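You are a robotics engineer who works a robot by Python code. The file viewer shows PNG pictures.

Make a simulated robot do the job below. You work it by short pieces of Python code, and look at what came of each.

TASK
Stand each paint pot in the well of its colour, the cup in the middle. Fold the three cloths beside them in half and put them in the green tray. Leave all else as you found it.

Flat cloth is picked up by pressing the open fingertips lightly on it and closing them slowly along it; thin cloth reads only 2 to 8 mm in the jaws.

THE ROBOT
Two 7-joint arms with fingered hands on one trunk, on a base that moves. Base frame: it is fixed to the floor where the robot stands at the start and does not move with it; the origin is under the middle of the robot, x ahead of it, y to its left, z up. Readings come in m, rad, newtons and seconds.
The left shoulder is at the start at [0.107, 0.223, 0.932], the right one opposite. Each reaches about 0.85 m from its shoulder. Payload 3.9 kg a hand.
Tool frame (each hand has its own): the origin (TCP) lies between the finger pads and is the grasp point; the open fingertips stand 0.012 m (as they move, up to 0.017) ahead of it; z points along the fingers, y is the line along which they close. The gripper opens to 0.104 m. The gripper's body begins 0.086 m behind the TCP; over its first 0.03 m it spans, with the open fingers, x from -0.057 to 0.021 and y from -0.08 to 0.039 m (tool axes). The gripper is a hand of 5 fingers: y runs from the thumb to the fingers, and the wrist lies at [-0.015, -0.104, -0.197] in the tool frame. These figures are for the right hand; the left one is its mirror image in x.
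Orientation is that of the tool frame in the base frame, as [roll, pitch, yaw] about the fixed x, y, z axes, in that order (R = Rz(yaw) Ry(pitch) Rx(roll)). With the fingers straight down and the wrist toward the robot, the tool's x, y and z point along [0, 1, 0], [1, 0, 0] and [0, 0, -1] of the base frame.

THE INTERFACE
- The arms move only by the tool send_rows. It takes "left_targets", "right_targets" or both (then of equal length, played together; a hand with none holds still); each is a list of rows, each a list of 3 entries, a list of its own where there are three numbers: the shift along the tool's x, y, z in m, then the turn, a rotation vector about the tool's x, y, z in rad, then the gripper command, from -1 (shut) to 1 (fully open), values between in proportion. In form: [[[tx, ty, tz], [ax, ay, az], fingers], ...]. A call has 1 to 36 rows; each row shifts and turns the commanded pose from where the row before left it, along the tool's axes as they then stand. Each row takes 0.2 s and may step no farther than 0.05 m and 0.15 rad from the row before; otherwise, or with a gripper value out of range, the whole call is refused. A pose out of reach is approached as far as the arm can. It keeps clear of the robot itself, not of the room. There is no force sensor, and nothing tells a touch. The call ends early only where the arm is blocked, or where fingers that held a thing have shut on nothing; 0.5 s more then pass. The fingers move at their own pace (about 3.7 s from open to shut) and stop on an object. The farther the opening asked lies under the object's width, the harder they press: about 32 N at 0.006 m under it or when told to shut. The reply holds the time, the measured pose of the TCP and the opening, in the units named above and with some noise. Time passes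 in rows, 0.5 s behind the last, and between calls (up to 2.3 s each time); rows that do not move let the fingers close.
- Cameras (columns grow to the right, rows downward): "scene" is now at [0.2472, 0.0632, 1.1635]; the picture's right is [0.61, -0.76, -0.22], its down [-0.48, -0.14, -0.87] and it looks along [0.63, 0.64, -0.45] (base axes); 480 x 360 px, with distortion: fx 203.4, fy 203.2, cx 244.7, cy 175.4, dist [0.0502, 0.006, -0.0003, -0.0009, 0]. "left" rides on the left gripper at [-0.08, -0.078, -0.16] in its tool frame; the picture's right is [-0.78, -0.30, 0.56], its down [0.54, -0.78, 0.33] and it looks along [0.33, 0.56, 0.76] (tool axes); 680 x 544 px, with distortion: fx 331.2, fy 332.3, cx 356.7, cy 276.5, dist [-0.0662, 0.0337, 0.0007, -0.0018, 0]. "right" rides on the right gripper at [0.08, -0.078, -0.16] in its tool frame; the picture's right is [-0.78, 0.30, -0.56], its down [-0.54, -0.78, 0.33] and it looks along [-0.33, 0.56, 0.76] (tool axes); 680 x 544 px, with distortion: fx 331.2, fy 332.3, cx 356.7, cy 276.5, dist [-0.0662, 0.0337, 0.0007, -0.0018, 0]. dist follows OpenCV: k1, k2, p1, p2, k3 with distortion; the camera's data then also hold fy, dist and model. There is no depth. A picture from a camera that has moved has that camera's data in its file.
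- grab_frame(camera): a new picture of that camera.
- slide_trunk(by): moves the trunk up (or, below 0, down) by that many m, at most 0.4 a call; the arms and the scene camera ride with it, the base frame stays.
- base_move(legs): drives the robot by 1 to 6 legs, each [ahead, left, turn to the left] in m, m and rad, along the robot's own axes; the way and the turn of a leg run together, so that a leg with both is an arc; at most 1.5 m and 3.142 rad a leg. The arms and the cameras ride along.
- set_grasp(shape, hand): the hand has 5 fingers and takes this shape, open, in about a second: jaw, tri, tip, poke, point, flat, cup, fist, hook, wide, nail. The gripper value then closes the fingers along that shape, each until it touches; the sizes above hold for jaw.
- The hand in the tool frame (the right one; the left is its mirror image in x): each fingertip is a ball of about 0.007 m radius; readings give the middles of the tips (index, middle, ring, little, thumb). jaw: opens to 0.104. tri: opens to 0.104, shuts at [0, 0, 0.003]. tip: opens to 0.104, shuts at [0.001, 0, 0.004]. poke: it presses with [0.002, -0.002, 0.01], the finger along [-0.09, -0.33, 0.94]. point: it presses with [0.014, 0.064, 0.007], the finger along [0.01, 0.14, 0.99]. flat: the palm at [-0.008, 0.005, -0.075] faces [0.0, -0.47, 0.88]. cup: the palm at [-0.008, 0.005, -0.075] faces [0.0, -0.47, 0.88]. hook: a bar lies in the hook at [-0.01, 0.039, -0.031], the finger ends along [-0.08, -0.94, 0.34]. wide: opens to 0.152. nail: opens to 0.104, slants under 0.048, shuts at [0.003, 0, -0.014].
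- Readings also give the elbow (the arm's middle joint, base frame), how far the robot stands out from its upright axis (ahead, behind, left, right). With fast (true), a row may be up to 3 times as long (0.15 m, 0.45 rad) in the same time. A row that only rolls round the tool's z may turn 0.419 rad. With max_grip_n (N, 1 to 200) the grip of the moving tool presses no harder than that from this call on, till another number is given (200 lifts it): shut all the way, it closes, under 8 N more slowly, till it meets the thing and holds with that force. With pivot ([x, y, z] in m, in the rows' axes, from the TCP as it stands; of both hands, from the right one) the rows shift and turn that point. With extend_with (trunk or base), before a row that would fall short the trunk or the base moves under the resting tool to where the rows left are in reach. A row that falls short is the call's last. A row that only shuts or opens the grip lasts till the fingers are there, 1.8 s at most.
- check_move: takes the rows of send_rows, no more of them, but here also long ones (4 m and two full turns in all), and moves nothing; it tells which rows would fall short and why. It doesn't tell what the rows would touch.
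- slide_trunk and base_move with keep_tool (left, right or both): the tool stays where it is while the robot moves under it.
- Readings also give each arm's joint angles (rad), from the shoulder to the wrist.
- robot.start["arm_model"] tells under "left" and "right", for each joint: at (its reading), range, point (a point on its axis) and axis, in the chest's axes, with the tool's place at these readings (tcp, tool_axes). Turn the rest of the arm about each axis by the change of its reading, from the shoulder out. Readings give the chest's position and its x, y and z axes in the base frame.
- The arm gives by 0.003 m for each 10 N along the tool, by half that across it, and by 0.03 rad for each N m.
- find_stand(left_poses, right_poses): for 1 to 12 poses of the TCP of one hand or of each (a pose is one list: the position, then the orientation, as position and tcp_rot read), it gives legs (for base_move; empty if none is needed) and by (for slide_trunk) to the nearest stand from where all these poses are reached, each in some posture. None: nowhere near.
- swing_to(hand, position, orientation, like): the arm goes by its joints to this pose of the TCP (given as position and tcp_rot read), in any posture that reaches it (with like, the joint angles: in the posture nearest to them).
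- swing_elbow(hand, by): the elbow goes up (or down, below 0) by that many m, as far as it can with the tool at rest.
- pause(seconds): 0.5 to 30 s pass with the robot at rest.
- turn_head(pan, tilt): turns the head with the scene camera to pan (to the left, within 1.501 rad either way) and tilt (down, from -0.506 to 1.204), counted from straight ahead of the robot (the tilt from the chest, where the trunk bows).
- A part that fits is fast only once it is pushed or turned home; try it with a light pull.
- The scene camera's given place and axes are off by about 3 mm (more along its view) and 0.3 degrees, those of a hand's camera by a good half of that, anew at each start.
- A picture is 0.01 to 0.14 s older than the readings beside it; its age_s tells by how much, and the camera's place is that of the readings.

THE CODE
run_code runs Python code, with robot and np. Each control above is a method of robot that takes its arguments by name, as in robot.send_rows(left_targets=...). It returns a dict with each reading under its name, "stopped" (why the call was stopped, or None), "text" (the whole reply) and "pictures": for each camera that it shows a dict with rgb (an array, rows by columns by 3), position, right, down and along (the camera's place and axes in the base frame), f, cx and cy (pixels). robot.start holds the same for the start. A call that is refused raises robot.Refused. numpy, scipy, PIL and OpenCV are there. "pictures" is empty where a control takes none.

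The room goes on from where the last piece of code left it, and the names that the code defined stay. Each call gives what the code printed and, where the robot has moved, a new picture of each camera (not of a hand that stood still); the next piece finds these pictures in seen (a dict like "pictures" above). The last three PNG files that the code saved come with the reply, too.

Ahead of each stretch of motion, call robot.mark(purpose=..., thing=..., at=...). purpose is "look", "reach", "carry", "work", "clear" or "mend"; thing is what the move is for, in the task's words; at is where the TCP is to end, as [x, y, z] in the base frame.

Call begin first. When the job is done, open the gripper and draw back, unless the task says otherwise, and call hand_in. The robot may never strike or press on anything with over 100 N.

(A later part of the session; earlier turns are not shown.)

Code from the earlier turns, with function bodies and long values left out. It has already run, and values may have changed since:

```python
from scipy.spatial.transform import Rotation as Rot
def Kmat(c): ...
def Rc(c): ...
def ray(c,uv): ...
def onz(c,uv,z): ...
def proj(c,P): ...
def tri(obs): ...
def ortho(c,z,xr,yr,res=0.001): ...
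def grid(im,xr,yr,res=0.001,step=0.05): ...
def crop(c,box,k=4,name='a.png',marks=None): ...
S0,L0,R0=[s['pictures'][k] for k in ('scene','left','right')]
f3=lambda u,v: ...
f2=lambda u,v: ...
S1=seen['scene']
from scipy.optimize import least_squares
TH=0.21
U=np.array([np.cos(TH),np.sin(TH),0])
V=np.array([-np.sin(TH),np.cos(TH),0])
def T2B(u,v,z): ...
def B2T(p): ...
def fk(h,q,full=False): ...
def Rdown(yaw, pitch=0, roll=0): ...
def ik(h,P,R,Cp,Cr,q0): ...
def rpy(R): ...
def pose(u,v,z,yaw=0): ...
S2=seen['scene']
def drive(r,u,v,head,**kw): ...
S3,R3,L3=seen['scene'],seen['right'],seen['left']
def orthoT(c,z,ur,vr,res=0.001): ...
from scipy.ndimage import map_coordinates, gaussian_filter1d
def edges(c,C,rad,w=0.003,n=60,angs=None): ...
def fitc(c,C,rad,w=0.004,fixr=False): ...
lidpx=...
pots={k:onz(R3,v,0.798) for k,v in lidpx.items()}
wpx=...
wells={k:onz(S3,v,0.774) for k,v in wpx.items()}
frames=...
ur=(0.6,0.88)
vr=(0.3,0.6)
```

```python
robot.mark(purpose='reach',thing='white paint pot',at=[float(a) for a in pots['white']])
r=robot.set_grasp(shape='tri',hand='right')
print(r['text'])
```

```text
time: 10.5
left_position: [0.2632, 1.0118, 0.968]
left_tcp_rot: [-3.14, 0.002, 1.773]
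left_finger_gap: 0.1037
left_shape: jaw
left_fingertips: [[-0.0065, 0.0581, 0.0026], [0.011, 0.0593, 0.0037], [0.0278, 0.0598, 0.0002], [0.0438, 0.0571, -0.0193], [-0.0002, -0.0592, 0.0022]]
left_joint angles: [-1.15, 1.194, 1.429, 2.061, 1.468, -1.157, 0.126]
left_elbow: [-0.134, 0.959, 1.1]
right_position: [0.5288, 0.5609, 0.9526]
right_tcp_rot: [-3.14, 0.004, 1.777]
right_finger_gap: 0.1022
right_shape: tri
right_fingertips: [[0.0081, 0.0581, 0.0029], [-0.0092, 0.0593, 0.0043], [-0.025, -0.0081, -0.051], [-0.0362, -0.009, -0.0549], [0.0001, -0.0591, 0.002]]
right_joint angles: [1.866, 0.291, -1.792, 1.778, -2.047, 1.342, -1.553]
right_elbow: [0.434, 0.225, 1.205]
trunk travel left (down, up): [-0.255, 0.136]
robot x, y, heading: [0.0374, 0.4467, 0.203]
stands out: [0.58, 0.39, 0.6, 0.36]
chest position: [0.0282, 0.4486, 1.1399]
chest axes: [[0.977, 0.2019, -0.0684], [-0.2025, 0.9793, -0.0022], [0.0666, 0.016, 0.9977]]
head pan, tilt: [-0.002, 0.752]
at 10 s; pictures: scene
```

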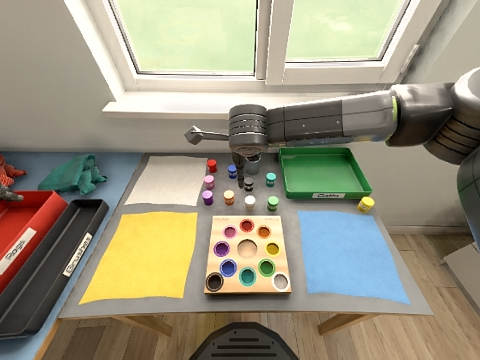

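```python
from scipy.spatial.transform import Slerp
def grab(cam):
    g=robot.grab_frame(camera=cam)
    return g['pictures'][cam],g
def cur(h,rr=None):
    rr=rr or r
    return np.array(rr[h+'_position']),Rot.from_euler('xyz',rr[h+'_tcp_rot']).as_matrix()
gcmd=lambda gap:float(np.clip(2*gap/0.104-1,-1,1))
def dense(P0,R0_,g0,wps,rad=0.03):
    Ps=[np.array(P0)]+[np.array(w[0],float) for w in wps];Rs=[R0_]+[w[1] for w in wps];gs=[g0]+[w[2] for w in wps]
    n=len(Ps);ts=[];pts=[]
    L=[np.linalg.norm(Ps[i+1]-Ps[i])+1e-9 for i in range(n-1)]
    cut=[0]+[min(rad,L[i-1]*0.5,L[i]*0.5) for i in range(1,n-1)]+[0]
    for i in range(n-1):
        a=cut[i]/L[i];b=1-cut[i+1]/L[i]
        for t in np.linspace(a,b,40): ts.append(i+t);pts.append(Ps[i]+t*(Ps[i+1]-Ps[i]))
        if i<n-2:
            a2=cut[i+1]/L[i+1];A=pts[-1];B=Ps[i+1];C=Ps[i+1]+a2*(Ps[i+2]-Ps[i+1])
            for t in np.linspace(0,1,22)[1:-1]:
                pts.append((1-t)**2*A+2*t*(1-t)*B+t*t*C);ts.append((i+b)*(1-t)+(i+1+a2)*t)
    ts=np.clip(ts,0,n-1)
    return ts,np.array(pts),Slerp(range(n),Rot.from_matrix(Rs)),np.array(gs)
def plan(specs,v=0.04,w=0.12,rad=0.03,ease=True,nmin=1):
    # specs: {hand:(P0,R0,g0,wps)}; hands share the waypoint parameter
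    D={h:dense(*sp,rad=rad) for h,sp in specs.items()}
    T=max(d[0][-1] for d in D.values());tt=np.linspace(0,1,600)
    at=lambda d,t:(np.stack([np.interp(t*d[0][-1],d[0],d[1][:,k]) for k in range(3)],-1),d[2](t*d[0][-1]),np.interp(t*d[0][-1],range(len(d[3])),d[3]))
    cost=np.zeros(599)+1e-6
    for d in D.values():
        p,q,g=at(d,tt)
        cost=np.maximum(cost,np.maximum(np.linalg.norm(np.diff(p,axis=0),axis=1)/v,(q[:-1].inv()*q[1:]).magnitude()/w))
    cs=np.r_[0,np.cumsum(cost)];tot=cs[-1]
    N=max(nmin,int(np.ceil(tot)))
    while True:
        wt=np.ones(N)
        if ease and N>=3:
            wt[0]=0.5;wt[-1]=0.35;wt[-2]=min(wt[-2],0.7)
        if wt.sum()>=tot-1e-6: break
        N+=1
    t=np.interp(np.cumsum(wt)/wt.sum()*tot,cs,tt);t[-1]=1
    out={}
    for h,d in D.items():
        p,q,g=at(d,t);Pp,Rp=np.array(specs[h][0]),specs[h][1];rows=[]
        for i in range(N):
            Ri=q[i].as_matrix()
            rows.append([[float(a) for a in Rp.T@(p[i]-Pp)],[float(a) for a in Rot.from_matrix(Rp.T@Ri).as_rotvec()],float(np.clip(g[i],-1,1))])
            Pp,Rp=p[i],Ri
        out[h+'_targets']=rows
    return out
G={'left':1.0,'right':1.0}
def W(u,v,z,yaw,g,pitch=0,roll=0): return (T2B(u,v,z),Rdown(TH+yaw,pitch,roll),g)
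def show(h):
    P,R=cur(h);e=Rot.from_matrix(R@Rdown(TH).T).as_euler('xyz')
    print(h,'t',r['time'],'uvz',B2T(P),'rot',np.round(e,3),'gap',r[h+'_finger_gap'],'q',np.round(r[h+'_joint angles'],2),'elb',np.round(B2T(r[h+'_elbow']),2),'stop',r['stopped'])
def go(left=None,right=None,v=0.04,w=0.12,rad=0.03,ease=True,check=False,nmin=1,hold=0,**kw):
    global r
    specs={h:(*cur(h),G[h],wp) for h,wp in (('left',left),('right',right)) if wp}
    rows=plan(specs,v,w,rad,ease,nmin)
    for k in rows: rows[k]+=[[[0,0,0],[0,0,0],rows[k][-1][2]]]*hold
    if check:
        c=robot.check_move(**rows);print(len(list(rows.values())[0]),c['text']);return c
    r=robot.send_rows(**rows,**kw)
    for h in specs: G[h]=specs[h][3][-1][2];show(h)
    return r
def mark(p,thing,wp): robot.mark(purpose=p,thing=thing,at=[float(a) for a in (wp[0] if isinstance(wp,tuple) else wp)])
R4,g=grab('right');S4,_=grab('scene')
print(g.keys())
print(R4['position'],R3['position'])
for k in pots:
    o=fitc(R4,pots[k],0.017)
    if o: print(k,B2T(o['C']),o['n'],round(o['r'],4))
go(right=[W(0.642,0.412,0.83,0,0),W(0.642,0.412,0.787,0,0),W(0.642,0.412,0.85,0,0),W(0.401,0.338,0.85,0.2,0),W(0.401,0.338,0.79,0.2,0)],check=True)
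go(right=[W(0.435,0.371,0.85,-0.25,0),W(0.435,0.371,0.79,-0.25,0),W(0.638,0.024,0.85,0.2,0),W(0.638,0.024,0.787,0.2,0)],check=True)
go(right=[W(0.82,0.4,0.9,0.3,0),W(0.82,0.4,0.82,0.3,0)],check=True)
```

```text
dict_keys(['stopped', 'text', 'taken', 'pictures'])
[0.4371 0.6239 1.113 ] [0.4372 0.6213 1.1131]
red [0.8212 0.5581 0.798 ] 60 0.0173
pink [0.7369 0.5592 0.798 ] 60 0.0173
blue [0.7911 0.4761 0.798 ] 60 0.0172
purple [0.666  0.5567 0.798 ] 60 0.0169
orange [0.666 0.484 0.798] 60 0.0171
black [0.7272 0.4152 0.798 ] 60 0.0168
teal [0.7483 0.3325 0.798 ] 60 0.0173
white [0.6424 0.4125 0.798 ] 57 0.0175
green [0.6384 0.3331 0.798 ] 23 0.0185
yellow [0.6386 0.0249 0.798 ] 26 0.0155
14 right hand would fall short: row 11, 12 (row 11: joint 4 at its end (1 is at the shoulder); short by 0.014 m and 0.017 rad; the last pose is in reach with the trunk moved by 0.05 m; with extend_with the robot looks for a place from which the rows are in reach)
right fingertips at the last pose, as now bent (base frame): [[0.372, 0.444, 0.787], [0.379, 0.429, 0.786], [0.324, 0.387, 0.841], [0.328, 0.377, 0.846], [0.267, 0.39, 0.788]]
20 every row is in reach
right fingertips at the last pose, as now bent (base frame): [[0.669, 0.186, 0.784], [0.676, 0.171, 0.783], [0.621, 0.129, 0.838], [0.624, 0.119, 0.843], [0.564, 0.132, 0.785]]
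9 every row is in reach
right fingertips at the last pose, as now bent (base frame): [[0.765, 0.596, 0.818], [0.774, 0.582, 0.817], [0.724, 0.535, 0.872], [0.728, 0.525, 0.876], [0.667, 0.532, 0.818]]
at 10 s; pictures: scene
```

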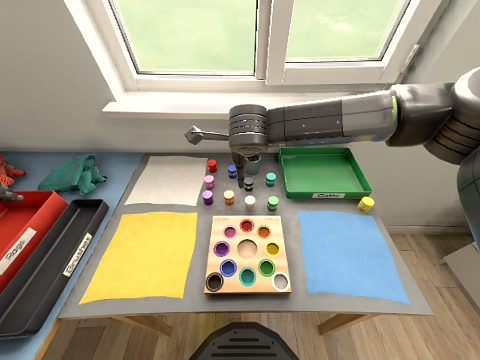

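```python
for yaw in (-0.4,-0.25,0,0.5):
  for z in (0.83,):
    print(yaw,z)
    c=go(right=[W(0.642,0.412,0.787,0,0),W(0.642,0.412,z,0,0),W(0.401,0.338,z,yaw,0),W(0.401,0.338,0.79,yaw,0),W(0.401,0.338,z,yaw,0)],check=True)
```

```text
-0.4 0.83
14 every row is in reach
right fingertips at the last pose, as now bent (base frame): [[0.38, 0.41, 0.827], [0.378, 0.393, 0.826], [0.309, 0.39, 0.881], [0.306, 0.38, 0.886], [0.264, 0.425, 0.828]]
-0.25 0.83
14 right hand would fall short: row 14 (row 14: joint 4 at its end (1 is at the shoulder); short by 0.015 m and 0.0 rad; the last pose is in reach with the trunk moved by 0.05 m; with extend_with the robot looks for a place from which the rows are in reach)
right fingertips at the last pose, as now bent (base frame): [[0.38, 0.419, 0.827], [0.38, 0.402, 0.826], [0.313, 0.388, 0.881], [0.311, 0.378, 0.886], [0.263, 0.416, 0.828]]
0 0.83
14 right hand would fall short: row 11, 12, 14 (row 11: joint 4 at its end (1 is at the shoulder); short by 0.003 m and 0.0 rad; the last pose is in reach with the trunk moved by 0.05 m; with extend_with the robot looks for a place from which the rows are in reach)
right fingertips at the last pose, as now bent (base frame): [[0.377, 0.433, 0.827], [0.381, 0.417, 0.826], [0.319, 0.387, 0.881], [0.32, 0.376, 0.886], [0.264, 0.401, 0.828]]
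0.5 0.83
14 right hand would fall short: row 11, 12, 14 (row 11: joint 4 at its end (1 is at the shoulder); short by 0.017 m and 0.035 rad; the last pose is in reach with the trunk moved by 0.05 m; with extend_with the robot looks for a place from which the rows are in reach)
right fingertips at the last pose, as now bent (base frame): [[0.36, 0.457, 0.827], [0.372, 0.445, 0.826], [0.332, 0.389, 0.881], [0.338, 0.38, 0.886], [0.277, 0.375, 0.828]]
at 10 s; pictures: scene
```

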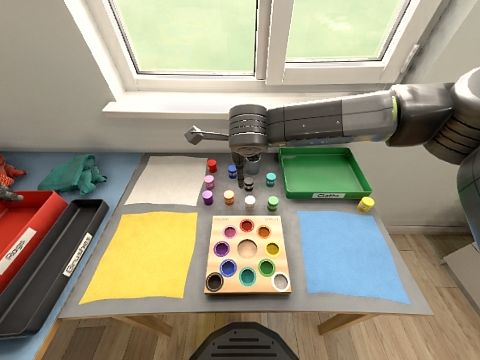

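```python
for k in pots:
    o=fitc(R4,pots[k],0.017)
    if o and o['n']>50: pots[k]=o['C']
PT={k:B2T(v) for k,v in pots.items()};WT={k:B2T(v) for k,v in wells.items()}
gO=gcmd(0.052)
u,v,_=PT['white']
mark('reach','white paint pot',W(u,v,0.787,-0.3,gO))
G['right']=gO
go(right=[W(u,v,0.88,-0.2,gO),W(u,v,0.825,-0.3,gO)],nmin=8)
print(r['right_fingertips'])
```

```text
right t 13.3 uvz [0.6417 0.4114 0.8251] rot [-0.001  0.004 -0.303] gap 0.0505 q [ 1.64  0.23 -1.94  1.67 -2.25  1.38 -1.21] elb [0.48 0.15 1.13] stop None
[[0.0093, 0.0326, 0.0035], [-0.0092, 0.0328, 0.0034], [-0.0244, -0.0076, -0.0556], [-0.0356, -0.0078, -0.0621], [-0.0013, -0.0334, 0.0033]]
at 13 s; pictures: scene, right
```

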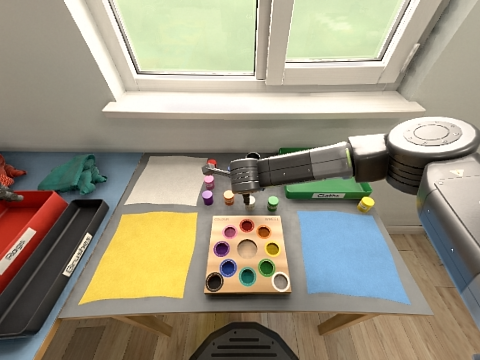

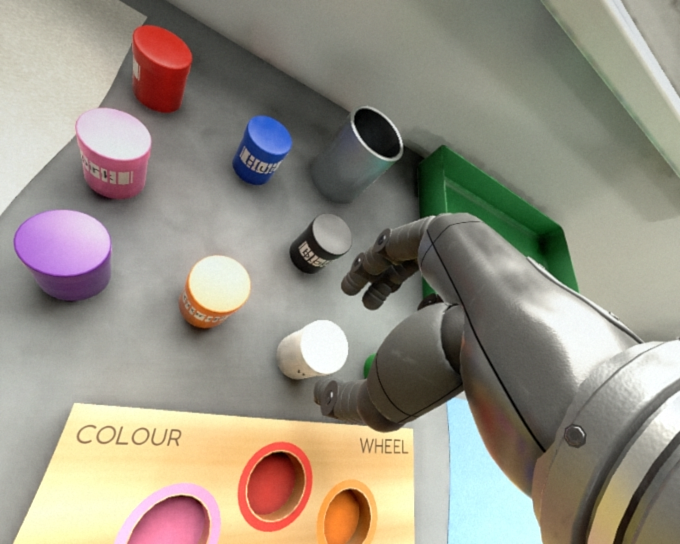

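```python
R5=seen['right']
# observations: (camera, stand, frame, feature, edge pixels)
OBS=[]
CAL={k:np.zeros(6) for k in ('scene','left','right')}
def corr(c,cam,cal=None):
    cal=CAL[cam] if cal is None else cal
    R=Rc(c);R2=R@Rot.from_rotvec(cal[3:]).as_matrix()
    d=dict(c);d['position']=np.array(c['position'])+R@cal[:3];d['right'],d['down'],d['along']=R2.T
    return d
FE={('pot',k):np.array(v) for k,v in pots.items()};FE.update({('well',k):np.array(v) for k,v in wells.items()})
RAD={'pot':0.0172,'well':0.0231};ZZ={'pot':0.798,'well':0.774}
def addobs(name,cam,st,c,keys=None,nmin=35,verbose=False):
    cc=corr(c,cam)
    for key in (keys or FE):
        C=np.r_[FE[key][:2],ZZ[key[0]]]
        o=fitc(cc,C,RAD[key[0]],0.003 if key[0]=='pot' else 0.0025)
        if o and o['n']>=nmin and abs(o['r']-RAD[key[0]])<0.0009:
            d=ray(c,o['uv'])@Rc(c)
            OBS.append(dict(name=name,cam=cam,st=st,c={k:c[k] for k in ('position','right','down','along')},key=key,d=d,sd=max(o['sd'],0.15)))
            if verbose: print(name,key,B2T(o['C']),o['n'],round(o['r'],4))
def BA(verbose=True):
    keys=list(FE);names=sorted({o['name'] for o in OBS});cams=['scene','left','right']
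    x0=np.r_[np.concatenate([CAL[c] for c in cams]),ZZ['pot'],ZZ['well'],np.zeros(3),np.concatenate([FE[k][:2] for k in keys]),np.zeros(6*len(names))]
    nk=23+2*len(keys)
    def res(x,full=False):
        out=[];info=[]
        for o in OBS:
            cal=x[6*cams.index(o['cam']):][:6]+x[nk+6*names.index(o['name']):][:6]
            R=Rc(o['c']);p=o['c']['position']+R@cal[:3];R2=R@Rot.from_rotvec(cal[3:]).as_matrix()
            if o['st']==0:
                Rz=Rot.from_rotvec([0,0,x[22]]).as_matrix();p=Rz@p+[x[20],x[21],0];R2=Rz@R2
            d=o['d']@R2.T;z=x[18] if o['key'][0]=='pot' else x[19]
            P=p[:2]+d[:,:2]*((z-p[2])/d[:,2])[:,None]
            C=x[23+2*keys.index(o['key']):][:2]
            e=P-C;n=np.linalg.norm(e,axis=1);A=np.c_[e/n[:,None],np.ones(len(n))]
            sol=np.linalg.lstsq(A,n,rcond=None)[0]
            sg=0.0002 if o['cam']!='scene' else 0.0005
            out.append(sol[:2]/sg);info.append((o['name'],o['key'],sol))
        if full: return info
        pr=[x[0:3]/0.003,x[3:6]/0.005,x[6:9]/0.0018,x[9:12]/0.003,x[12:15]/0.0018,x[15:18]/0.003,x[20:22]/0.001,x[22:23]/0.002,
            (x[23:nk]-x0[23:nk])/0.05,(x[nk:].reshape(-1,6)/np.array([.0005]*3+[.0012]*3)).ravel()]
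        return np.concatenate(out+pr)
    o=least_squares(res,x0,x_scale=0.001,loss='soft_l1',f_scale=2,max_nfev=15);x=o.x
    sd=np.sqrt(np.diag(np.linalg.inv(o.jac.T@o.jac)))
    for i,c in enumerate(cams): CAL[c]=x[6*i:6*i+6].copy()
    ZZ['pot'],ZZ['well']=x[18:20]
    for i,k in enumerate(keys): FE[k]=np.r_[x[23+2*i:25+2*i],ZZ[k[0]]]
    if verbose:
        for i,c in enumerate(cams): print(c,CAL[c]*1000,sd[6*i:6*i+6]*1000)
        print('z',ZZ,sd[18:20],'stand0',x[20:23],'cost',o.cost,len(o.fun))
        for k in keys: print(k,B2T(FE[k]))
    return res(x,True)
for n,cam,st,c in [('S0','scene',0,S0),('S2','scene',0,S2),('L0','left',0,L0),('R0','right',0,R0),('S4','scene',1,S4),('R4','right',1,R4),('R5','right',1,R5)]:
    addobs(n,cam,st,c,verbose=(n=='R5'))
import time;t0=time.time()
info=BA();print(time.time()-t0)
```

```text
R5 ('pot', 'red') [0.8202 0.5569 0.798 ] 58 0.0172
R5 ('pot', 'pink') [0.7363 0.5577 0.798 ] 60 0.017
R5 ('pot', 'blue') [0.7903 0.4753 0.798 ] 60 0.0171
R5 ('pot', 'purple') [0.666  0.5557 0.798 ] 60 0.0169
R5 ('pot', 'orange') [0.666  0.4832 0.798 ] 60 0.017
R5 ('pot', 'black') [0.7268 0.4149 0.798 ] 60 0.0167
R5 ('pot', 'white') [0.6426 0.4123 0.798 ] 57 0.0173
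R5 ('well', 'red') [0.562 0.423 0.774] 60 0.023
R5 ('well', 'orange') [0.5407 0.3715 0.774 ] 39 0.023
scene [ 1.238  -0.6805 -1.3451 -4.9162  0.7888 -3.4111] [1.254  1.4713 1.2045 1.4887 1.5577 1.3636]
left [-2.058  -0.3484  3.2646 -1.7007  1.9528 -0.7114] [1.3064 1.2852 1.3335 2.0869 2.0372 1.7787]
right [ 0.2723  1.3432 -0.5349 -1.3687  0.3831 -2.946 ] [1.2193 1.2004 1.131  2.0835 2.0141 1.5806]
z {'pot': np.float64(0.7941907887684085), 'well': np.float64(0.7710635948817616)} [0.0015 0.0015] stand0 [-0.0001  0.0003 -0.0002] cost 17.418866219735573 249
('pot', 'red') [0.8222 0.5573 0.7942]
('pot', 'pink') [0.737  0.5582 0.7942]
('pot', 'blue') [0.7921 0.4743 0.7942]
('pot', 'purple') [0.6654 0.5558 0.7942]
('pot', 'orange') [0.6656 0.4821 0.7942]
('pot', 'black') [0.7277 0.4125 0.7942]
('pot', 'teal') [0.7493 0.3286 0.7942]
('pot', 'white') [0.6418 0.4095 0.7942]
('pot', 'green') [0.64   0.3315 0.7942]
('pot', 'yellow') [0.638  0.0193 0.7942]
('well', 'red') [0.5597 0.4209 0.7711]
('well', 'orange') [0.5381 0.3685 0.7711]
('well', 'yellow') [0.4887 0.3496 0.7711]
('well', 'green') [0.4331 0.3682 0.7711]
('well', 'teal') [0.4114 0.4203 0.7711]
('well', 'blue') [0.4331 0.4729 0.7711]
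('well', 'purple') [0.4854 0.4944 0.7711]
('well', 'pink') [0.538  0.4731 0.7711]
('well', 'black') [0.3994 0.5064 0.7711]
('well', 'white') [0.3991 0.3341 0.7711]
5.826212406158447
at 13 s; pictures: none, as the robot has not moved
```

```python
ctr=np.mean([FE[('well',k)] for k in ('red','teal','blue','orange','green','pink')],0)
FE[('well','yellow')]=2*ctr-FE[('well','purple')]
def loc(c,cam,key,w=0.003):
    o=fitc(corr(c,cam),np.r_[FE[key][:2],ZZ[key[0]]],RAD[key[0]],w)
    return (B2T(o['C']),o['n'],round(o['r'],4)) if o else None
print(loc(R5,'right',('pot','white')),B2T(ctr))
def grip(h,N=10,g=-1.0):
    global r
    r=robot.send_rows(**{h+'_targets':[[[0,0,0],[0,0,0],g]]},max_grip_n=N);G[h]=g;show(h);print(r[h+'_fingertips'])
u,v,_=loc(R5,'right',('pot','white'))[0]
yaw=-0.3
go(right=[W(u-0.001*np.cos(yaw),v-0.001*np.sin(yaw),0.784,yaw,gO)],v=0.02)
grip('right')
```

```text
(array([0.6419, 0.4096, 0.7942]), 57, np.float64(0.0177)) [0.4856 0.4206 0.7711]
right t 14.5 uvz [0.6419 0.4101 0.7846] rot [ 0.003 -0.005 -0.303] gap 0.0505 q [ 1.57  0.21 -1.98  1.63 -2.33  1.34 -1.17] elb [0.48 0.15 1.11] stop None
right t 16.7 uvz [0.6419 0.41   0.7845] rot [ 0.003 -0.005 -0.303] gap 0.0278 q [ 1.57  0.21 -1.98  1.63 -2.33  1.34 -1.17] elb [0.48 0.15 1.11] stop None
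[[0.0079, 0.0186, 0.0047], [-0.0092, 0.0182, 0.0036], [-0.0244, -0.0067, -0.0602], [-0.0367, -0.0073, -0.0656], [-0.0004, -0.023, 0.003]]
at 17 s; pictures: scene, right
```

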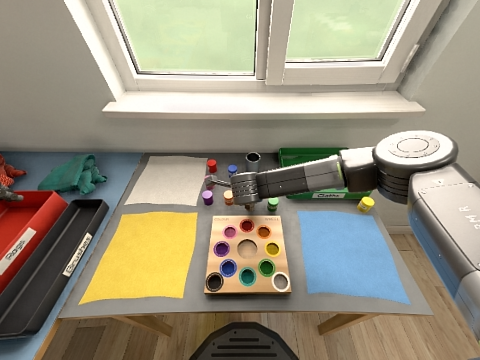

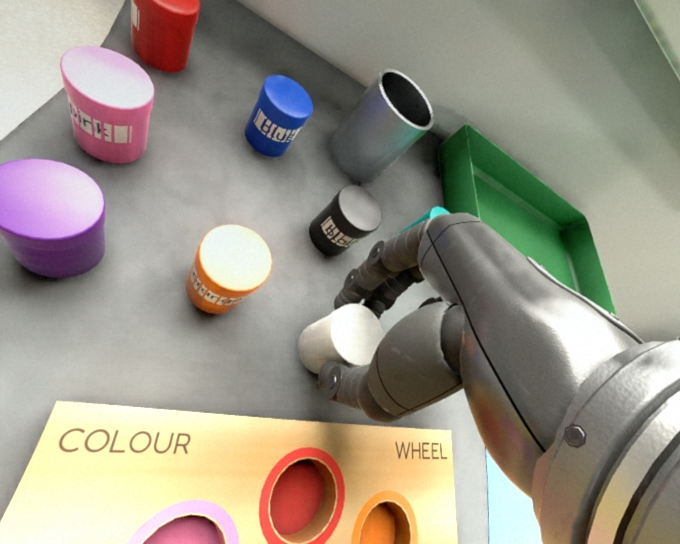

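```python
R6=seen['right']
addobs('R6','right',1,R6,keys=[k for k in FE if k!=('pot','white')],verbose=True)
info=BA(False);print(ZZ,CAL['right']*1000)
def circ(C,rad,n=40,R=np.eye(3)):
    a=np.linspace(0,2*np.pi,n,endpoint=False);return np.array(C)+np.c_[np.cos(a),np.sin(a),0*a]@R.T*rad
c=corr(R6,'right')
for k in ('orange','black','blue','pink','purple'):
    d=c['position']-FE[('pot',k)];a0=np.arctan2(d[1],d[0]);angs=a0+np.linspace(-1.3,1.3,30)
    uv=edges(c,np.r_[FE[('pot',k)][:2],0.752],0.016,0.004,angs=angs)
    f=lambda p:(np.linalg.norm(onz(c,uv,p[0])[:,:2]-FE[('pot',k)][:2],axis=1)-p[1])*1000
    o=least_squares(f,[0.752,0.016],loss='cauchy',f_scale=0.3,x_scale=0.001);print(k,o.x,np.median(abs(f(o.x))))
o=fitc(c,FE[('pot','white')],0.0172,0.003);print(B2T(o['C']),o['r'],o['n'])
P,R=cur('right');print('in tool',R.T@(o['C']-P))
crop(R6,(270,270,420,420),7,'a.png',np.r_[proj(c,circ(o['C'],0.0172)),proj(c,circ(np.r_[o['C'][:2],0.752],0.016)),proj(c,P+np.array(r['right_fingertips'])[[0,1,4]]@R.T)])
```

```text
R6 ('pot', 'pink') [0.7368 0.5582 0.7942] 58 0.0174
R6 ('pot', 'blue') [0.792  0.4742 0.7942] 60 0.0174
R6 ('pot', 'purple') [0.6654 0.556  0.7942] 44 0.0172
R6 ('pot', 'orange') [0.6655 0.4821 0.7942] 60 0.0173
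R6 ('pot', 'black') [0.7278 0.4125 0.7942] 58 0.0171
R6 ('pot', 'teal') [0.7498 0.3293 0.7942] 35 0.017
R6 ('well', 'red') [0.5595 0.4208 0.7711] 46 0.0234
{'pot': np.float64(0.7942514181884672), 'well': np.float64(0.7711820368377832)} [ 0.2325  1.3589 -0.5452 -1.1533  0.9743 -2.6371]
orange [0.7367 0.013 ] 0.8479047971730429
black [0.7504 0.0167] 0.21047400319398718
blue [0.75   0.0167] 0.04783858462356974
pink [0.7504 0.017 ] 0.21496203586392204
purple [0.7509 0.0172] 0.20714343506286412
[0.6422 0.4096 0.7943] 0.017604433413844083 46
in tool [-0.0003  0.0005 -0.0097]
at 17 s; pictures: a.png
```

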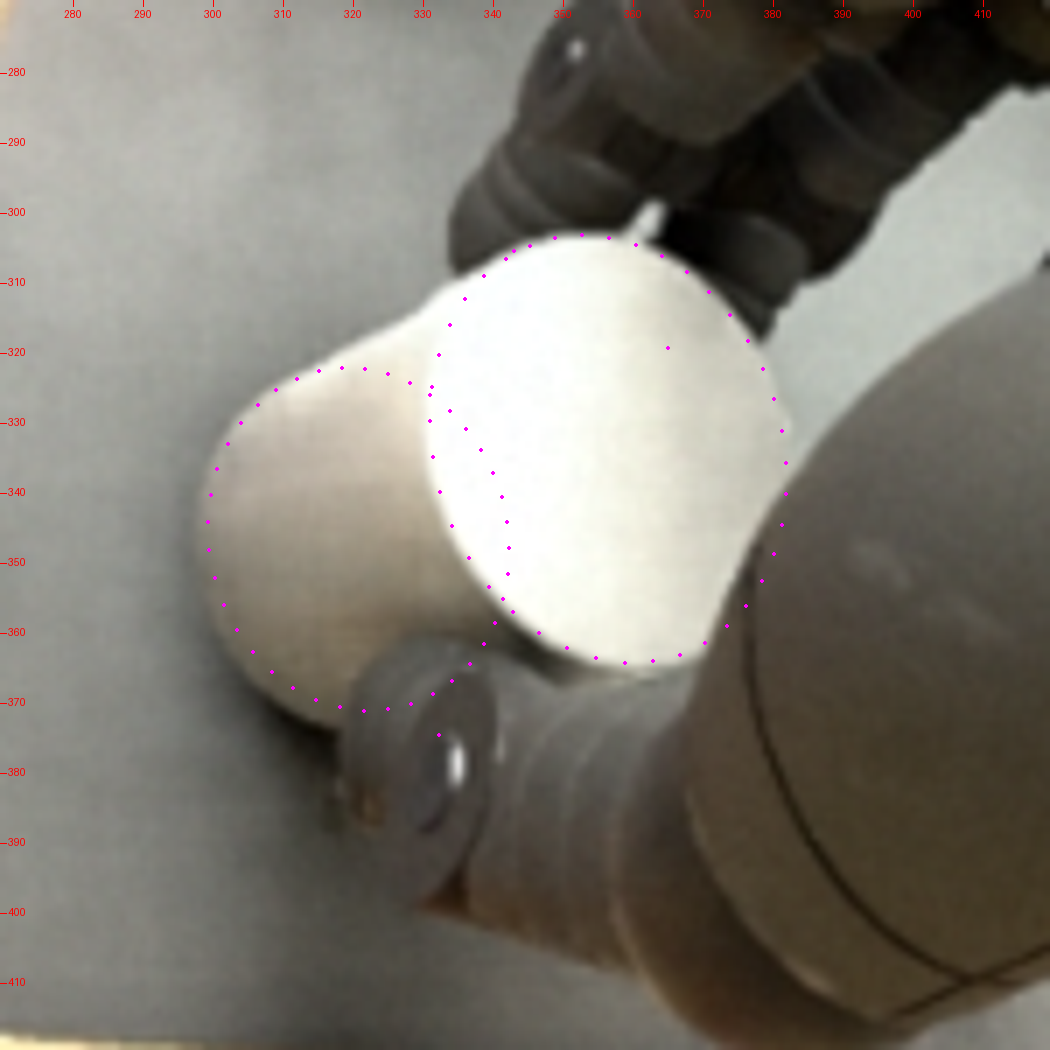

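```python
ZT=0.750
P,R=cur('right');off=R.T@(np.r_[o['C'][:2],ZT]-P);print(off)
u0,v0,_=B2T(P);u,v,_=B2T(FE[('well','white')])
mark('carry','white paint pot',W(u,v,0.792,-0.5,-1))
wp=[W(u0,v0,0.828,-0.3,-1),W(u,v,0.828,-0.5,-1),W(u,v,0.811,-0.5,-1)]
c=go(right=wp,check=True,rad=0.02)
if 'every row' in c['text']: go(right=wp,rad=0.02,v=0.035)
```

```text
[-0.0004  0.0002  0.0345]
10 every row is in reach
right fingertips at the last pose, as now bent (base frame): [[0.341, 0.411, 0.807], [0.336, 0.395, 0.807], [0.307, 0.387, 0.871], [0.304, 0.376, 0.877], [0.298, 0.416, 0.808]]
right t 20.0 uvz [0.3994 0.3334 0.8111] rot [-0.001  0.005 -0.491] gap 0.024 q [ 1.66  0.19 -2.19  2.46 -2.24  1.8  -0.28] elb [0.48 0.16 1.13] stop None
at 20 s; pictures: scene, right
```

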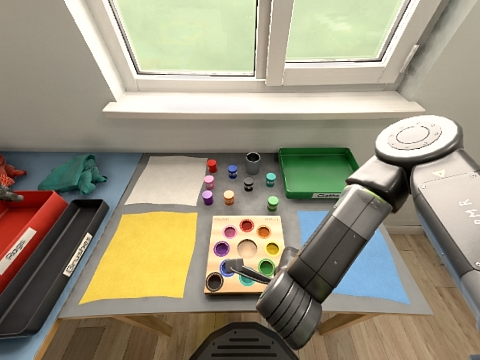

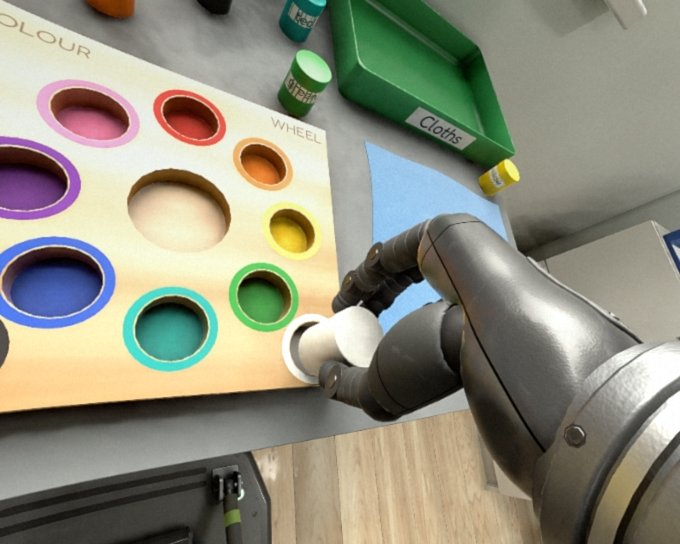

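```python
R7=seen['right'];print(r['right_fingertips'])
addobs('R7','right',1,R7,keys=[k for k in FE if k!=('pot','white')],verbose=True)
info=BA(False);print(ZZ,CAL['right']*1000)
def inhand(h,c,off,rad=0.0165,hgt=0.0443,rl=0.0172,save=None,wellkey=None,rw=0.0177):
    c=corr(c,h);P,R=cur(h);B=P+R@off;T=B+[0,0,hgt]
    o=fitc(c,T,rl,0.003)
    d=c['position']-B;a0=np.arctan2(d[1],d[0]);sg=1 if h=='right' else -1
    angs=a0+sg*np.linspace(-1.45,0.9,40)
    Cb=B.copy()
    for ww in (0.003,0.0015):
        uv=edges(c,Cb,rad,ww,angs=angs);Q=onz(c,uv,B[2])
        f=lambda p:(np.linalg.norm(Q[:,:2]-p,axis=1)-rad)*1000
        ob=least_squares(f,Cb[:2],loss='cauchy',f_scale=0.25,x_scale=0.001);Cb=np.r_[ob.x,B[2]]
    print('pred',B2T(B),'lid',B2T(o['C']),o['n'],round(o['r'],4),'foot',B2T(Cb),int((abs(f(ob.x))<0.4).sum()))
    if save:
        m=[proj(c,circ(o['C'],rl)),proj(c,circ(Cb,rad))]
        if wellkey: m+=[proj(c,circ(FE[wellkey],rw)),proj(c,circ(FE[wellkey],0.0232))]
        x,y=proj(c,B).astype(int);crop(c,(x-70,y-70,x+80,y+70),6,save,np.concatenate(m))
    return o['C'],Cb
lid,foot=inhand('right',R7,off,save='a.png',wellkey=('well','white'))
for k in FE:
    if k[0]=='well': print(k,B2T(FE[k]),loc(R7,'right',k,0.002))
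```

```text
[[0.0094, 0.0174, 0.0037], [-0.0093, 0.02, 0.0046], [-0.0247, -0.0042, -0.0662], [-0.0381, -0.0059, -0.0709], [-0.0004, -0.023, 0.003]]
R7 ('pot', 'green') [0.6395 0.3316 0.7943] 60 0.0173
R7 ('pot', 'yellow') [0.6375 0.0218 0.7943] 49 0.018
R7 ('well', 'red') [0.559  0.4208 0.7712] 60 0.0232
R7 ('well', 'orange') [0.5375 0.3686 0.7712] 60 0.0233
R7 ('well', 'yellow') [0.4854 0.3467 0.7712] 60 0.0233
R7 ('well', 'green') [0.4331 0.3682 0.7712] 60 0.0233
R7 ('well', 'teal') [0.4113 0.4204 0.7712] 60 0.0233
R7 ('well', 'blue') [0.4328 0.4728 0.7712] 45 0.0233
R7 ('well', 'pink') [0.5373 0.473  0.7712] 60 0.0233
R7 ('well', 'white') [0.3996 0.3344 0.7712] 39 0.0236
{'pot': np.float64(0.7940786682590967), 'well': np.float64(0.7708250942346312)} [ 0.042   1.2862 -0.6362 -1.2144  1.7998 -2.6838]
pred [0.3992 0.333  0.7766] lid [0.3987 0.3317 0.8209] 42 0.0168 foot [0.3972 0.333  0.7766] 36
('well', 'red') [0.5597 0.4208 0.7708] (array([0.5594, 0.4208, 0.7708]), 60, np.float64(0.0232))
('well', 'orange') [0.5382 0.3683 0.7708] (array([0.5379, 0.3684, 0.7708]), 60, np.float64(0.0233))
('well', 'yellow') [0.4858 0.3463 0.7708] (array([0.4856, 0.3466, 0.7708]), 60, np.float64(0.0234))
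('well', 'green') [0.4333 0.3679 0.7708] (array([0.4333, 0.368 , 0.7708]), 60, np.float64(0.0233))
('well', 'teal') [0.4115 0.4203 0.7708] (array([0.4114, 0.4204, 0.7708]), 60, np.float64(0.0233))
('well', 'blue') [0.4332 0.4728 0.7708] (array([0.433 , 0.4729, 0.7708]), 45, np.float64(0.0234))
('well', 'purple') [0.4855 0.4943 0.7708] (array([0.4853, 0.4946, 0.7708]), 34, np.float64(0.0233))
('well', 'pink') [0.538  0.473  0.7708] (array([0.5376, 0.4731, 0.7708]), 60, np.float64(0.0234))
('well', 'black') [0.3995 0.5062 0.7708] None
('well', 'white') [0.3996 0.334  0.7708] (array([0.3997, 0.3343, 0.7708]), 41, np.float64(0.0236))
at 20 s; pictures: a.png
```

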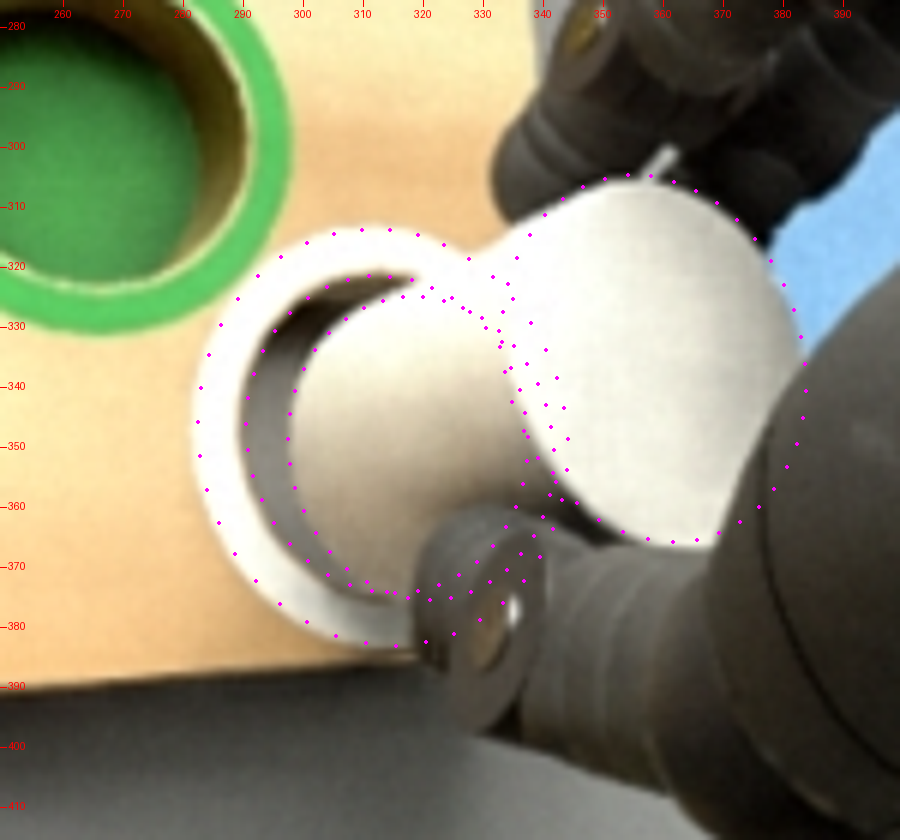

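```python
c=corr(R7,'right')
for k in ('green','yellow','orange','teal'):
    C=FE[('well',k)];d=C-c['position'];a0=np.arctan2(d[1],d[0]);angs=a0+np.linspace(-0.6,0.6,15)
    zs=np.arange(0.750,0.767,0.0002)
    val=np.array([[map_coordinates(R7['rgb'][...,j].astype(float),proj(c,np.c_[C[0]+0.0177*np.cos(angs),C[1]+0.0177*np.sin(angs),0*angs+z])[:,::-1].T,order=1).mean() for j in range(3)] for z in zs])
    print(k,zs[np.linalg.norm(np.gradient(val,axis=0),axis=1).argmax()])
```

```text
green 0.75
yellow 0.7565999999999993
orange 0.7563999999999993
teal 0.7575999999999992
at 20 s; pictures: none, as the robot has not moved
```

```python
def rel(h,steps,g=None,**kw):
    # steps: shifts in the table frame, one per row
    global r
    P,R=cur(h);g=G[h] if g is None else g
    rows=[[[float(a) for a in R.T@T2B(*s_)],[0,0,0],g] for s_ in steps]
    r=robot.send_rows(**{h+'_targets':rows},**kw);G[h]=g;show(h)
d=np.array([0.3997,0.3343])-B2T(foot)[:2]
dz=0.757-foot[2]
rel('right',[(d[0],d[1],-0.001),(0,0,-0.002),(0,0,-0.003),(0,0,-0.004),(0,0,-0.005),(0,0,dz+0.015)])
print(r['right_fingertips'])
```

```text
right t 21.7 uvz [0.4017 0.3353 0.7932] rot [ 0.001  0.004 -0.491] gap 0.0248 q [ 1.62  0.18 -2.23  2.42 -2.3   1.78 -0.28] elb [0.48 0.16 1.12] stop None
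[[0.0094, 0.0174, 0.0037], [-0.0096, 0.0171, 0.0036], [-0.0247, -0.0042, -0.0662], [-0.0381, -0.0059, -0.0709], [0.0011, -0.0254, 0.0025]]
at 22 s; pictures: scene, right
```

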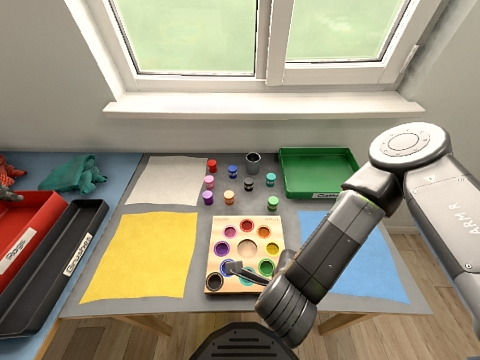

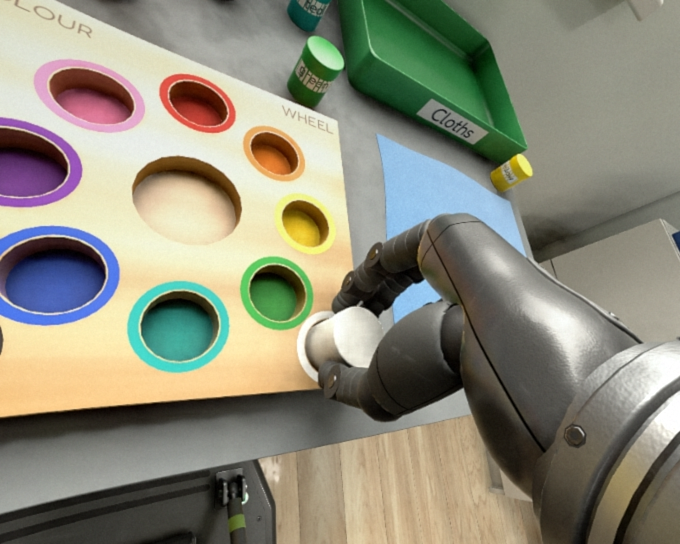

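```python
def release(h,gap=0.046):
    global r
    g=gcmd(gap)
    r=robot.send_rows(**{h+'_targets':[[[0,0,0],[0,0,0],g]]});G[h]=g;show(h)
def here(h):
    P,R=cur(h);y=R[:,1];return (*B2T(P),np.arctan2(y@V,y@U))
ZG=0.784
def to_pot(h,k,yaw,zc=0.83,via=(),gap=0.05):
    u0,v0,z0,y0=here(h);u,v,_=B2T(FE[('pot',k)]);g=gcmd(gap)
    mark('reach',k+' paint pot',W(u,v,ZG,yaw,g))
    wp=[W(u0,v0,zc,y0,G[h])]+[W(*a,g) for a in via]+[W(u,v,zc,yaw,g),W(u,v,ZG,yaw,g)]
    c=go(**{h:wp},check=True,rad=0.022)
    if 'every row' in c['text']: go(**{h:wp},rad=0.022,v=0.035);return True
    return False
mark('clear','white paint pot',cur('right')[0]+[0,0,0.035])
release('right')
to_pot('right','green',-0.25,zc=0.835)
```

```text
right t 23.5 uvz [0.4017 0.3346 0.7915] rot [-0.001  0.005 -0.491] gap 0.045 q [ 1.62  0.18 -2.23  2.42 -2.3   1.78 -0.28] elb [0.48 0.16 1.12] stop None
10 every row is in reach
right fingertips at the last pose, as now bent (base frame): [[0.587, 0.464, 0.781], [0.587, 0.446, 0.781], [0.55, 0.431, 0.841], [0.548, 0.42, 0.848], [0.527, 0.457, 0.782]]
right t 26.3 uvz [0.6406 0.33   0.7843] rot [ 0.003 -0.003 -0.257] gap 0.049 q [ 1.74  0.37 -2.22  1.78 -2.34  1.13 -1.12] elb [0.47 0.1  1.16] stop None
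at 26 s; pictures: scene, right
```

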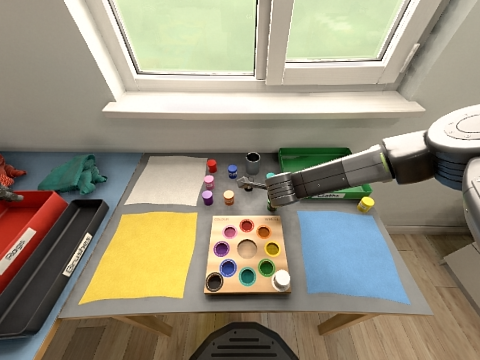

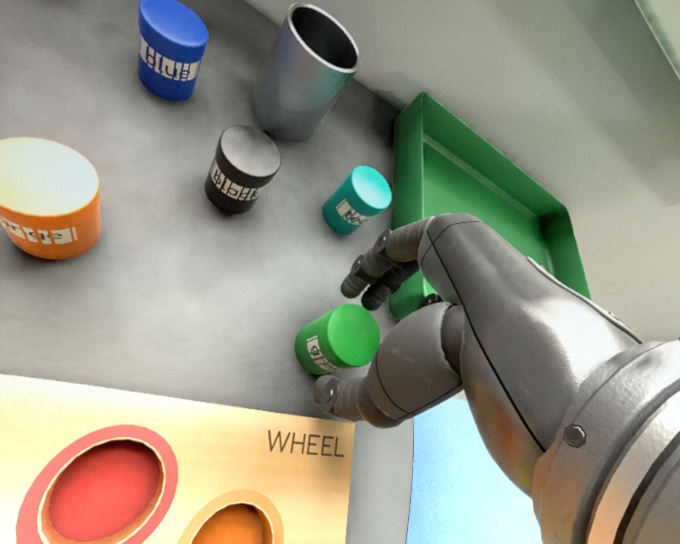

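```python
R8=seen['right'];crop(R8,(190,110,410,260),5,'b.png')
print(loc(R8,'right',('pot','green')))
CMD={h:cur(h) for h in ('left','right')};NC={'left':1,'right':1}
def track(h,rows,blend=True):
    P,R=CMD[h]
    for t,a,g in rows: P=P+R@np.array(t);R=R@Rot.from_rotvec(a).as_matrix()
    Pm,Rm=cur(h);e=Pm-P;er=Rot.from_matrix(Rm@R.T).as_rotvec()
    moved=sum(np.linalg.norm(t) for t,a,g in rows)>0.04
    if r['stopped'] or np.linalg.norm(e)>0.012: P,R=Pm,Rm;NC[h]=1;print('resync',e)
    elif blend and moved and np.linalg.norm(e)<0.003:
        NC[h]=min(NC[h]+1,6);P=P+e/NC[h];R=Rot.from_rotvec(er/NC[h]).as_matrix()@R
    CMD[h]=(P,R)
def send(rows,blend=True,**kw):
    global r
    r=robot.send_rows(**rows,**kw)
    for k in rows:
        h=k.split('_')[0];G[h]=rows[k][-1][2];track(h,rows[k],blend);show(h)
    return r
def go(left=None,right=None,v=0.04,w=0.12,rad=0.03,ease=True,check=False,nmin=1,hold=0,blend=True,**kw):
    specs={h:(*CMD[h],G[h],wp) for h,wp in (('left',left),('right',right)) if wp}
    rows=plan(specs,v,w,rad,ease,nmin)
    for k in rows: rows[k]+=[[[0,0,0],[0,0,0],rows[k][-1][2]]]*hold
    c=robot.check_move(**rows)
    ok='fall short' not in c['text'] and 'every row' in c['text']
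    if check or not ok:
        print(len(list(rows.values())[0]),c['text'].split('fingertips at')[0])
        if not check: raise RuntimeError('not in reach')
        return ok
    return send(rows,blend,**kw)
def rel(h,steps,g=None,**kw):
    P,R=CMD[h];g=G[h] if g is None else g
    return send({h+'_targets':[[[float(a) for a in R.T@T2B(*s_)],[0,0,0],g] for s_ in steps]},False,**kw)
def here(h):
    P,R=CMD[h];y=R[:,1];return (*B2T(P),np.arctan2(y@V,y@U))
def to_pot(h,k,yaw,zc=0.83,via=(),gap=0.05):
    u0,v0,z0,y0=here(h);u,v,_=B2T(FE[('pot',k)]);g=gcmd(gap)
    mark('reach',k+' paint pot',W(u,v,ZG,yaw,g))
    go(**{h:[W(u0,v0,zc,y0,G[h])]+[W(*a,g) for a in via]+[W(u,v,zc,yaw,g),W(u,v,ZG,yaw,g)]},rad=0.022,v=0.035)
def to_well(h,k,yaw,zc=0.855,via=(),off0=(0,-0.002)):
    global off
    P,R=cur(h);off=np.array([0,0,P[2]-ZT])
    u0,v0,z0,y0=here(h);Rw=Rdown(TH+yaw);u,v,_=B2T(FE[('well',k)]-Rw@np.r_[off0,0])
    off[:2]=off0
    mark('carry',k+' paint pot',W(u,v,0.792,yaw,-1))
    go(**{h:[W(u0,v0,zc,y0,-1)]+[W(*a,-1) for a in via]+[W(u,v,zc,yaw,-1),W(u,v,ZZ['well']+0.005+off[2],yaw,-1)]},rad=0.02,v=0.035)
def measure(h,k,save='a.png'):
    global lid,foot,wl
    c,_=grab(h)
    lid,foot=inhand(h,c,off,save=save,wellkey=('well',k))
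    ds=[]
    for kk in FE:
        if kk[0]=='well' and kk[1] not in done and kk[1]!=k:
            o=loc(c,h,kk,0.0025)
            if o and o[1]>40 and np.linalg.norm(FE[kk]-FE[('well',k)])<0.13: ds.append(o[0]-B2T(FE[kk]))
    print('nbrs',np.array(ds)[:,:2].ravel()*1000 if ds else None,'own',loc(c,h,('well',k),0.002),'map',B2T(FE[('well',k)]))
    wl=B2T(FE[('well',k)])+(np.median(ds,0) if ds else 0)
    print('corr mm',(wl-B2T(foot))[:2]*1000, r[h+'_fingertips'])
    return c
done=['white']
grip('right')
to_well('right','green',-0.25,zc=0.838)
R9=measure('right','green')
```

```text
(array([0.64  , 0.3317, 0.7941]), 58, np.float64(0.0174))
right t 28.4 uvz [0.6409 0.3298 0.7846] rot [ 0.003 -0.005 -0.257] gap 0.0267 q [ 1.74  0.37 -2.22  1.78 -2.34  1.13 -1.12] elb [0.47 0.1  1.16] stop None
[[0.0075, 0.0194, 0.0035], [-0.0093, 0.0162, 0.0035], [-0.0254, -0.0074, -0.0619], [-0.0361, -0.0064, -0.0675], [-0.0003, -0.0248, 0.0028]]
right t 30.9 uvz [0.435  0.3672 0.8108] rot [-0.006 -0.005 -0.249] gap 0.026 q [ 1.72  0.19 -2.18  2.38 -2.34  1.65 -0.57] elb [0.48 0.16 1.15] stop None
pred [0.4331 0.3674 0.7762] lid [0.435  0.3697 0.8205] 55 0.0176 foot [0.4345 0.3691 0.7762] 30
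nbrs [-0.1534  0.3862 -0.1289  0.3188 -0.1756  0.3107] own (array([0.4334, 0.3679, 0.7708]), 49, np.float64(0.0236)) map [0.4333 0.3679 0.7708]
corr mm [-1.2857 -0.8846] [[0.0094, 0.0187, 0.0038], [-0.0104, 0.0172, 0.0036], [-0.026, -0.0038, -0.0654], [-0.0366, -0.0066, -0.0698], [0.001, -0.024, 0.0028]]
at 31 s; pictures: scene, right, b.png, a.png
```

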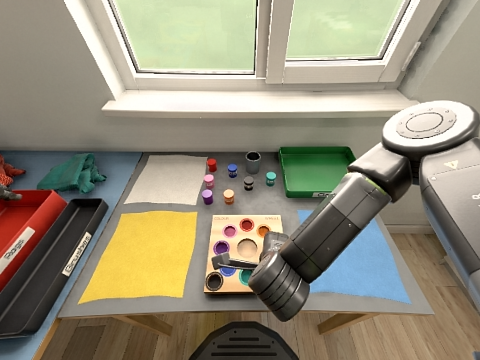

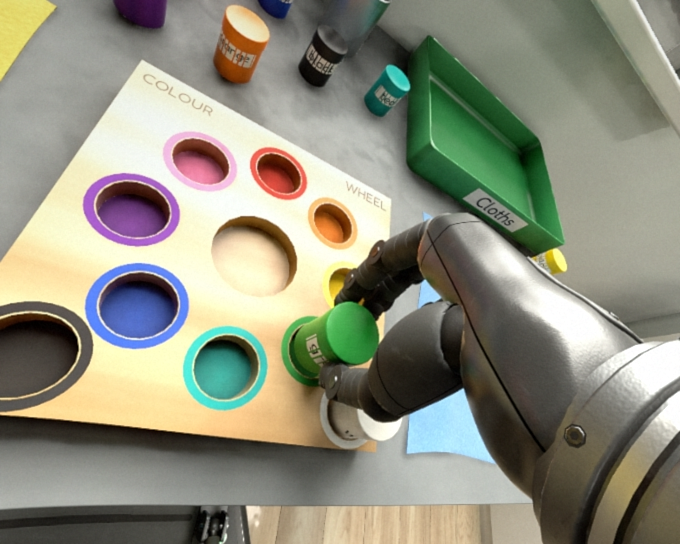

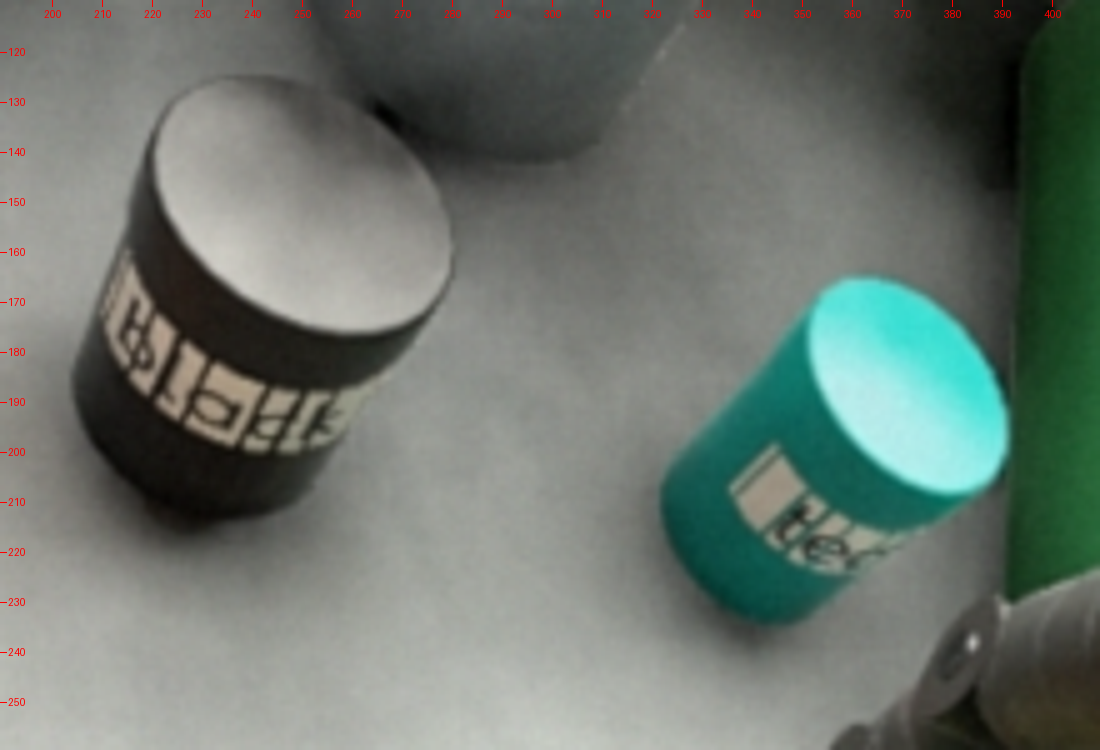

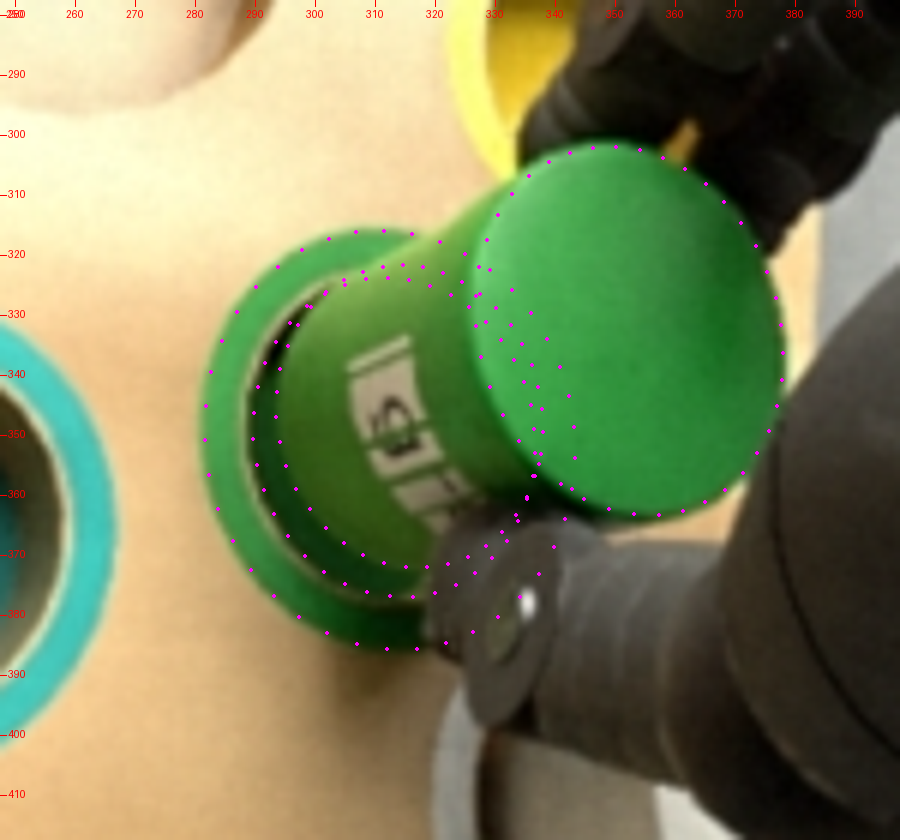

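```python
def insert(h,d=None):
    d=(wl-B2T(foot))[:2] if d is None else d
    dz=0.7580-foot[2]
    rel(h,[(d[0],d[1],-0.001),(0,0,-0.002),(0,0,-0.004),(0,0,-0.006),(0,0,dz+0.013)])
    c,_=grab(h);P,R=cur(h)
    o=fitc(corr(c,h),P+R@off+[0,0,0.0443],0.0172,0.003)
    print('lid',B2T(o['C']),o['n'],o['r'],'well',wl,'cmd z',CMD[h][0][2]);return c
c=insert('right')
```

```text
right t 32.5 uvz [0.4344 0.3658 0.7929] rot [-0.006 -0.005 -0.249] gap 0.0257 q [ 1.63  0.21 -2.2   2.35 -2.42  1.68 -0.6 ] elb [0.48 0.15 1.12] stop None
lid [0.4345 0.368  0.8026] 58 0.01749250499511371 well [0.4332 0.3682 0.7708] cmd z 0.7924186612483067
at 32 s; pictures: scene, right
```

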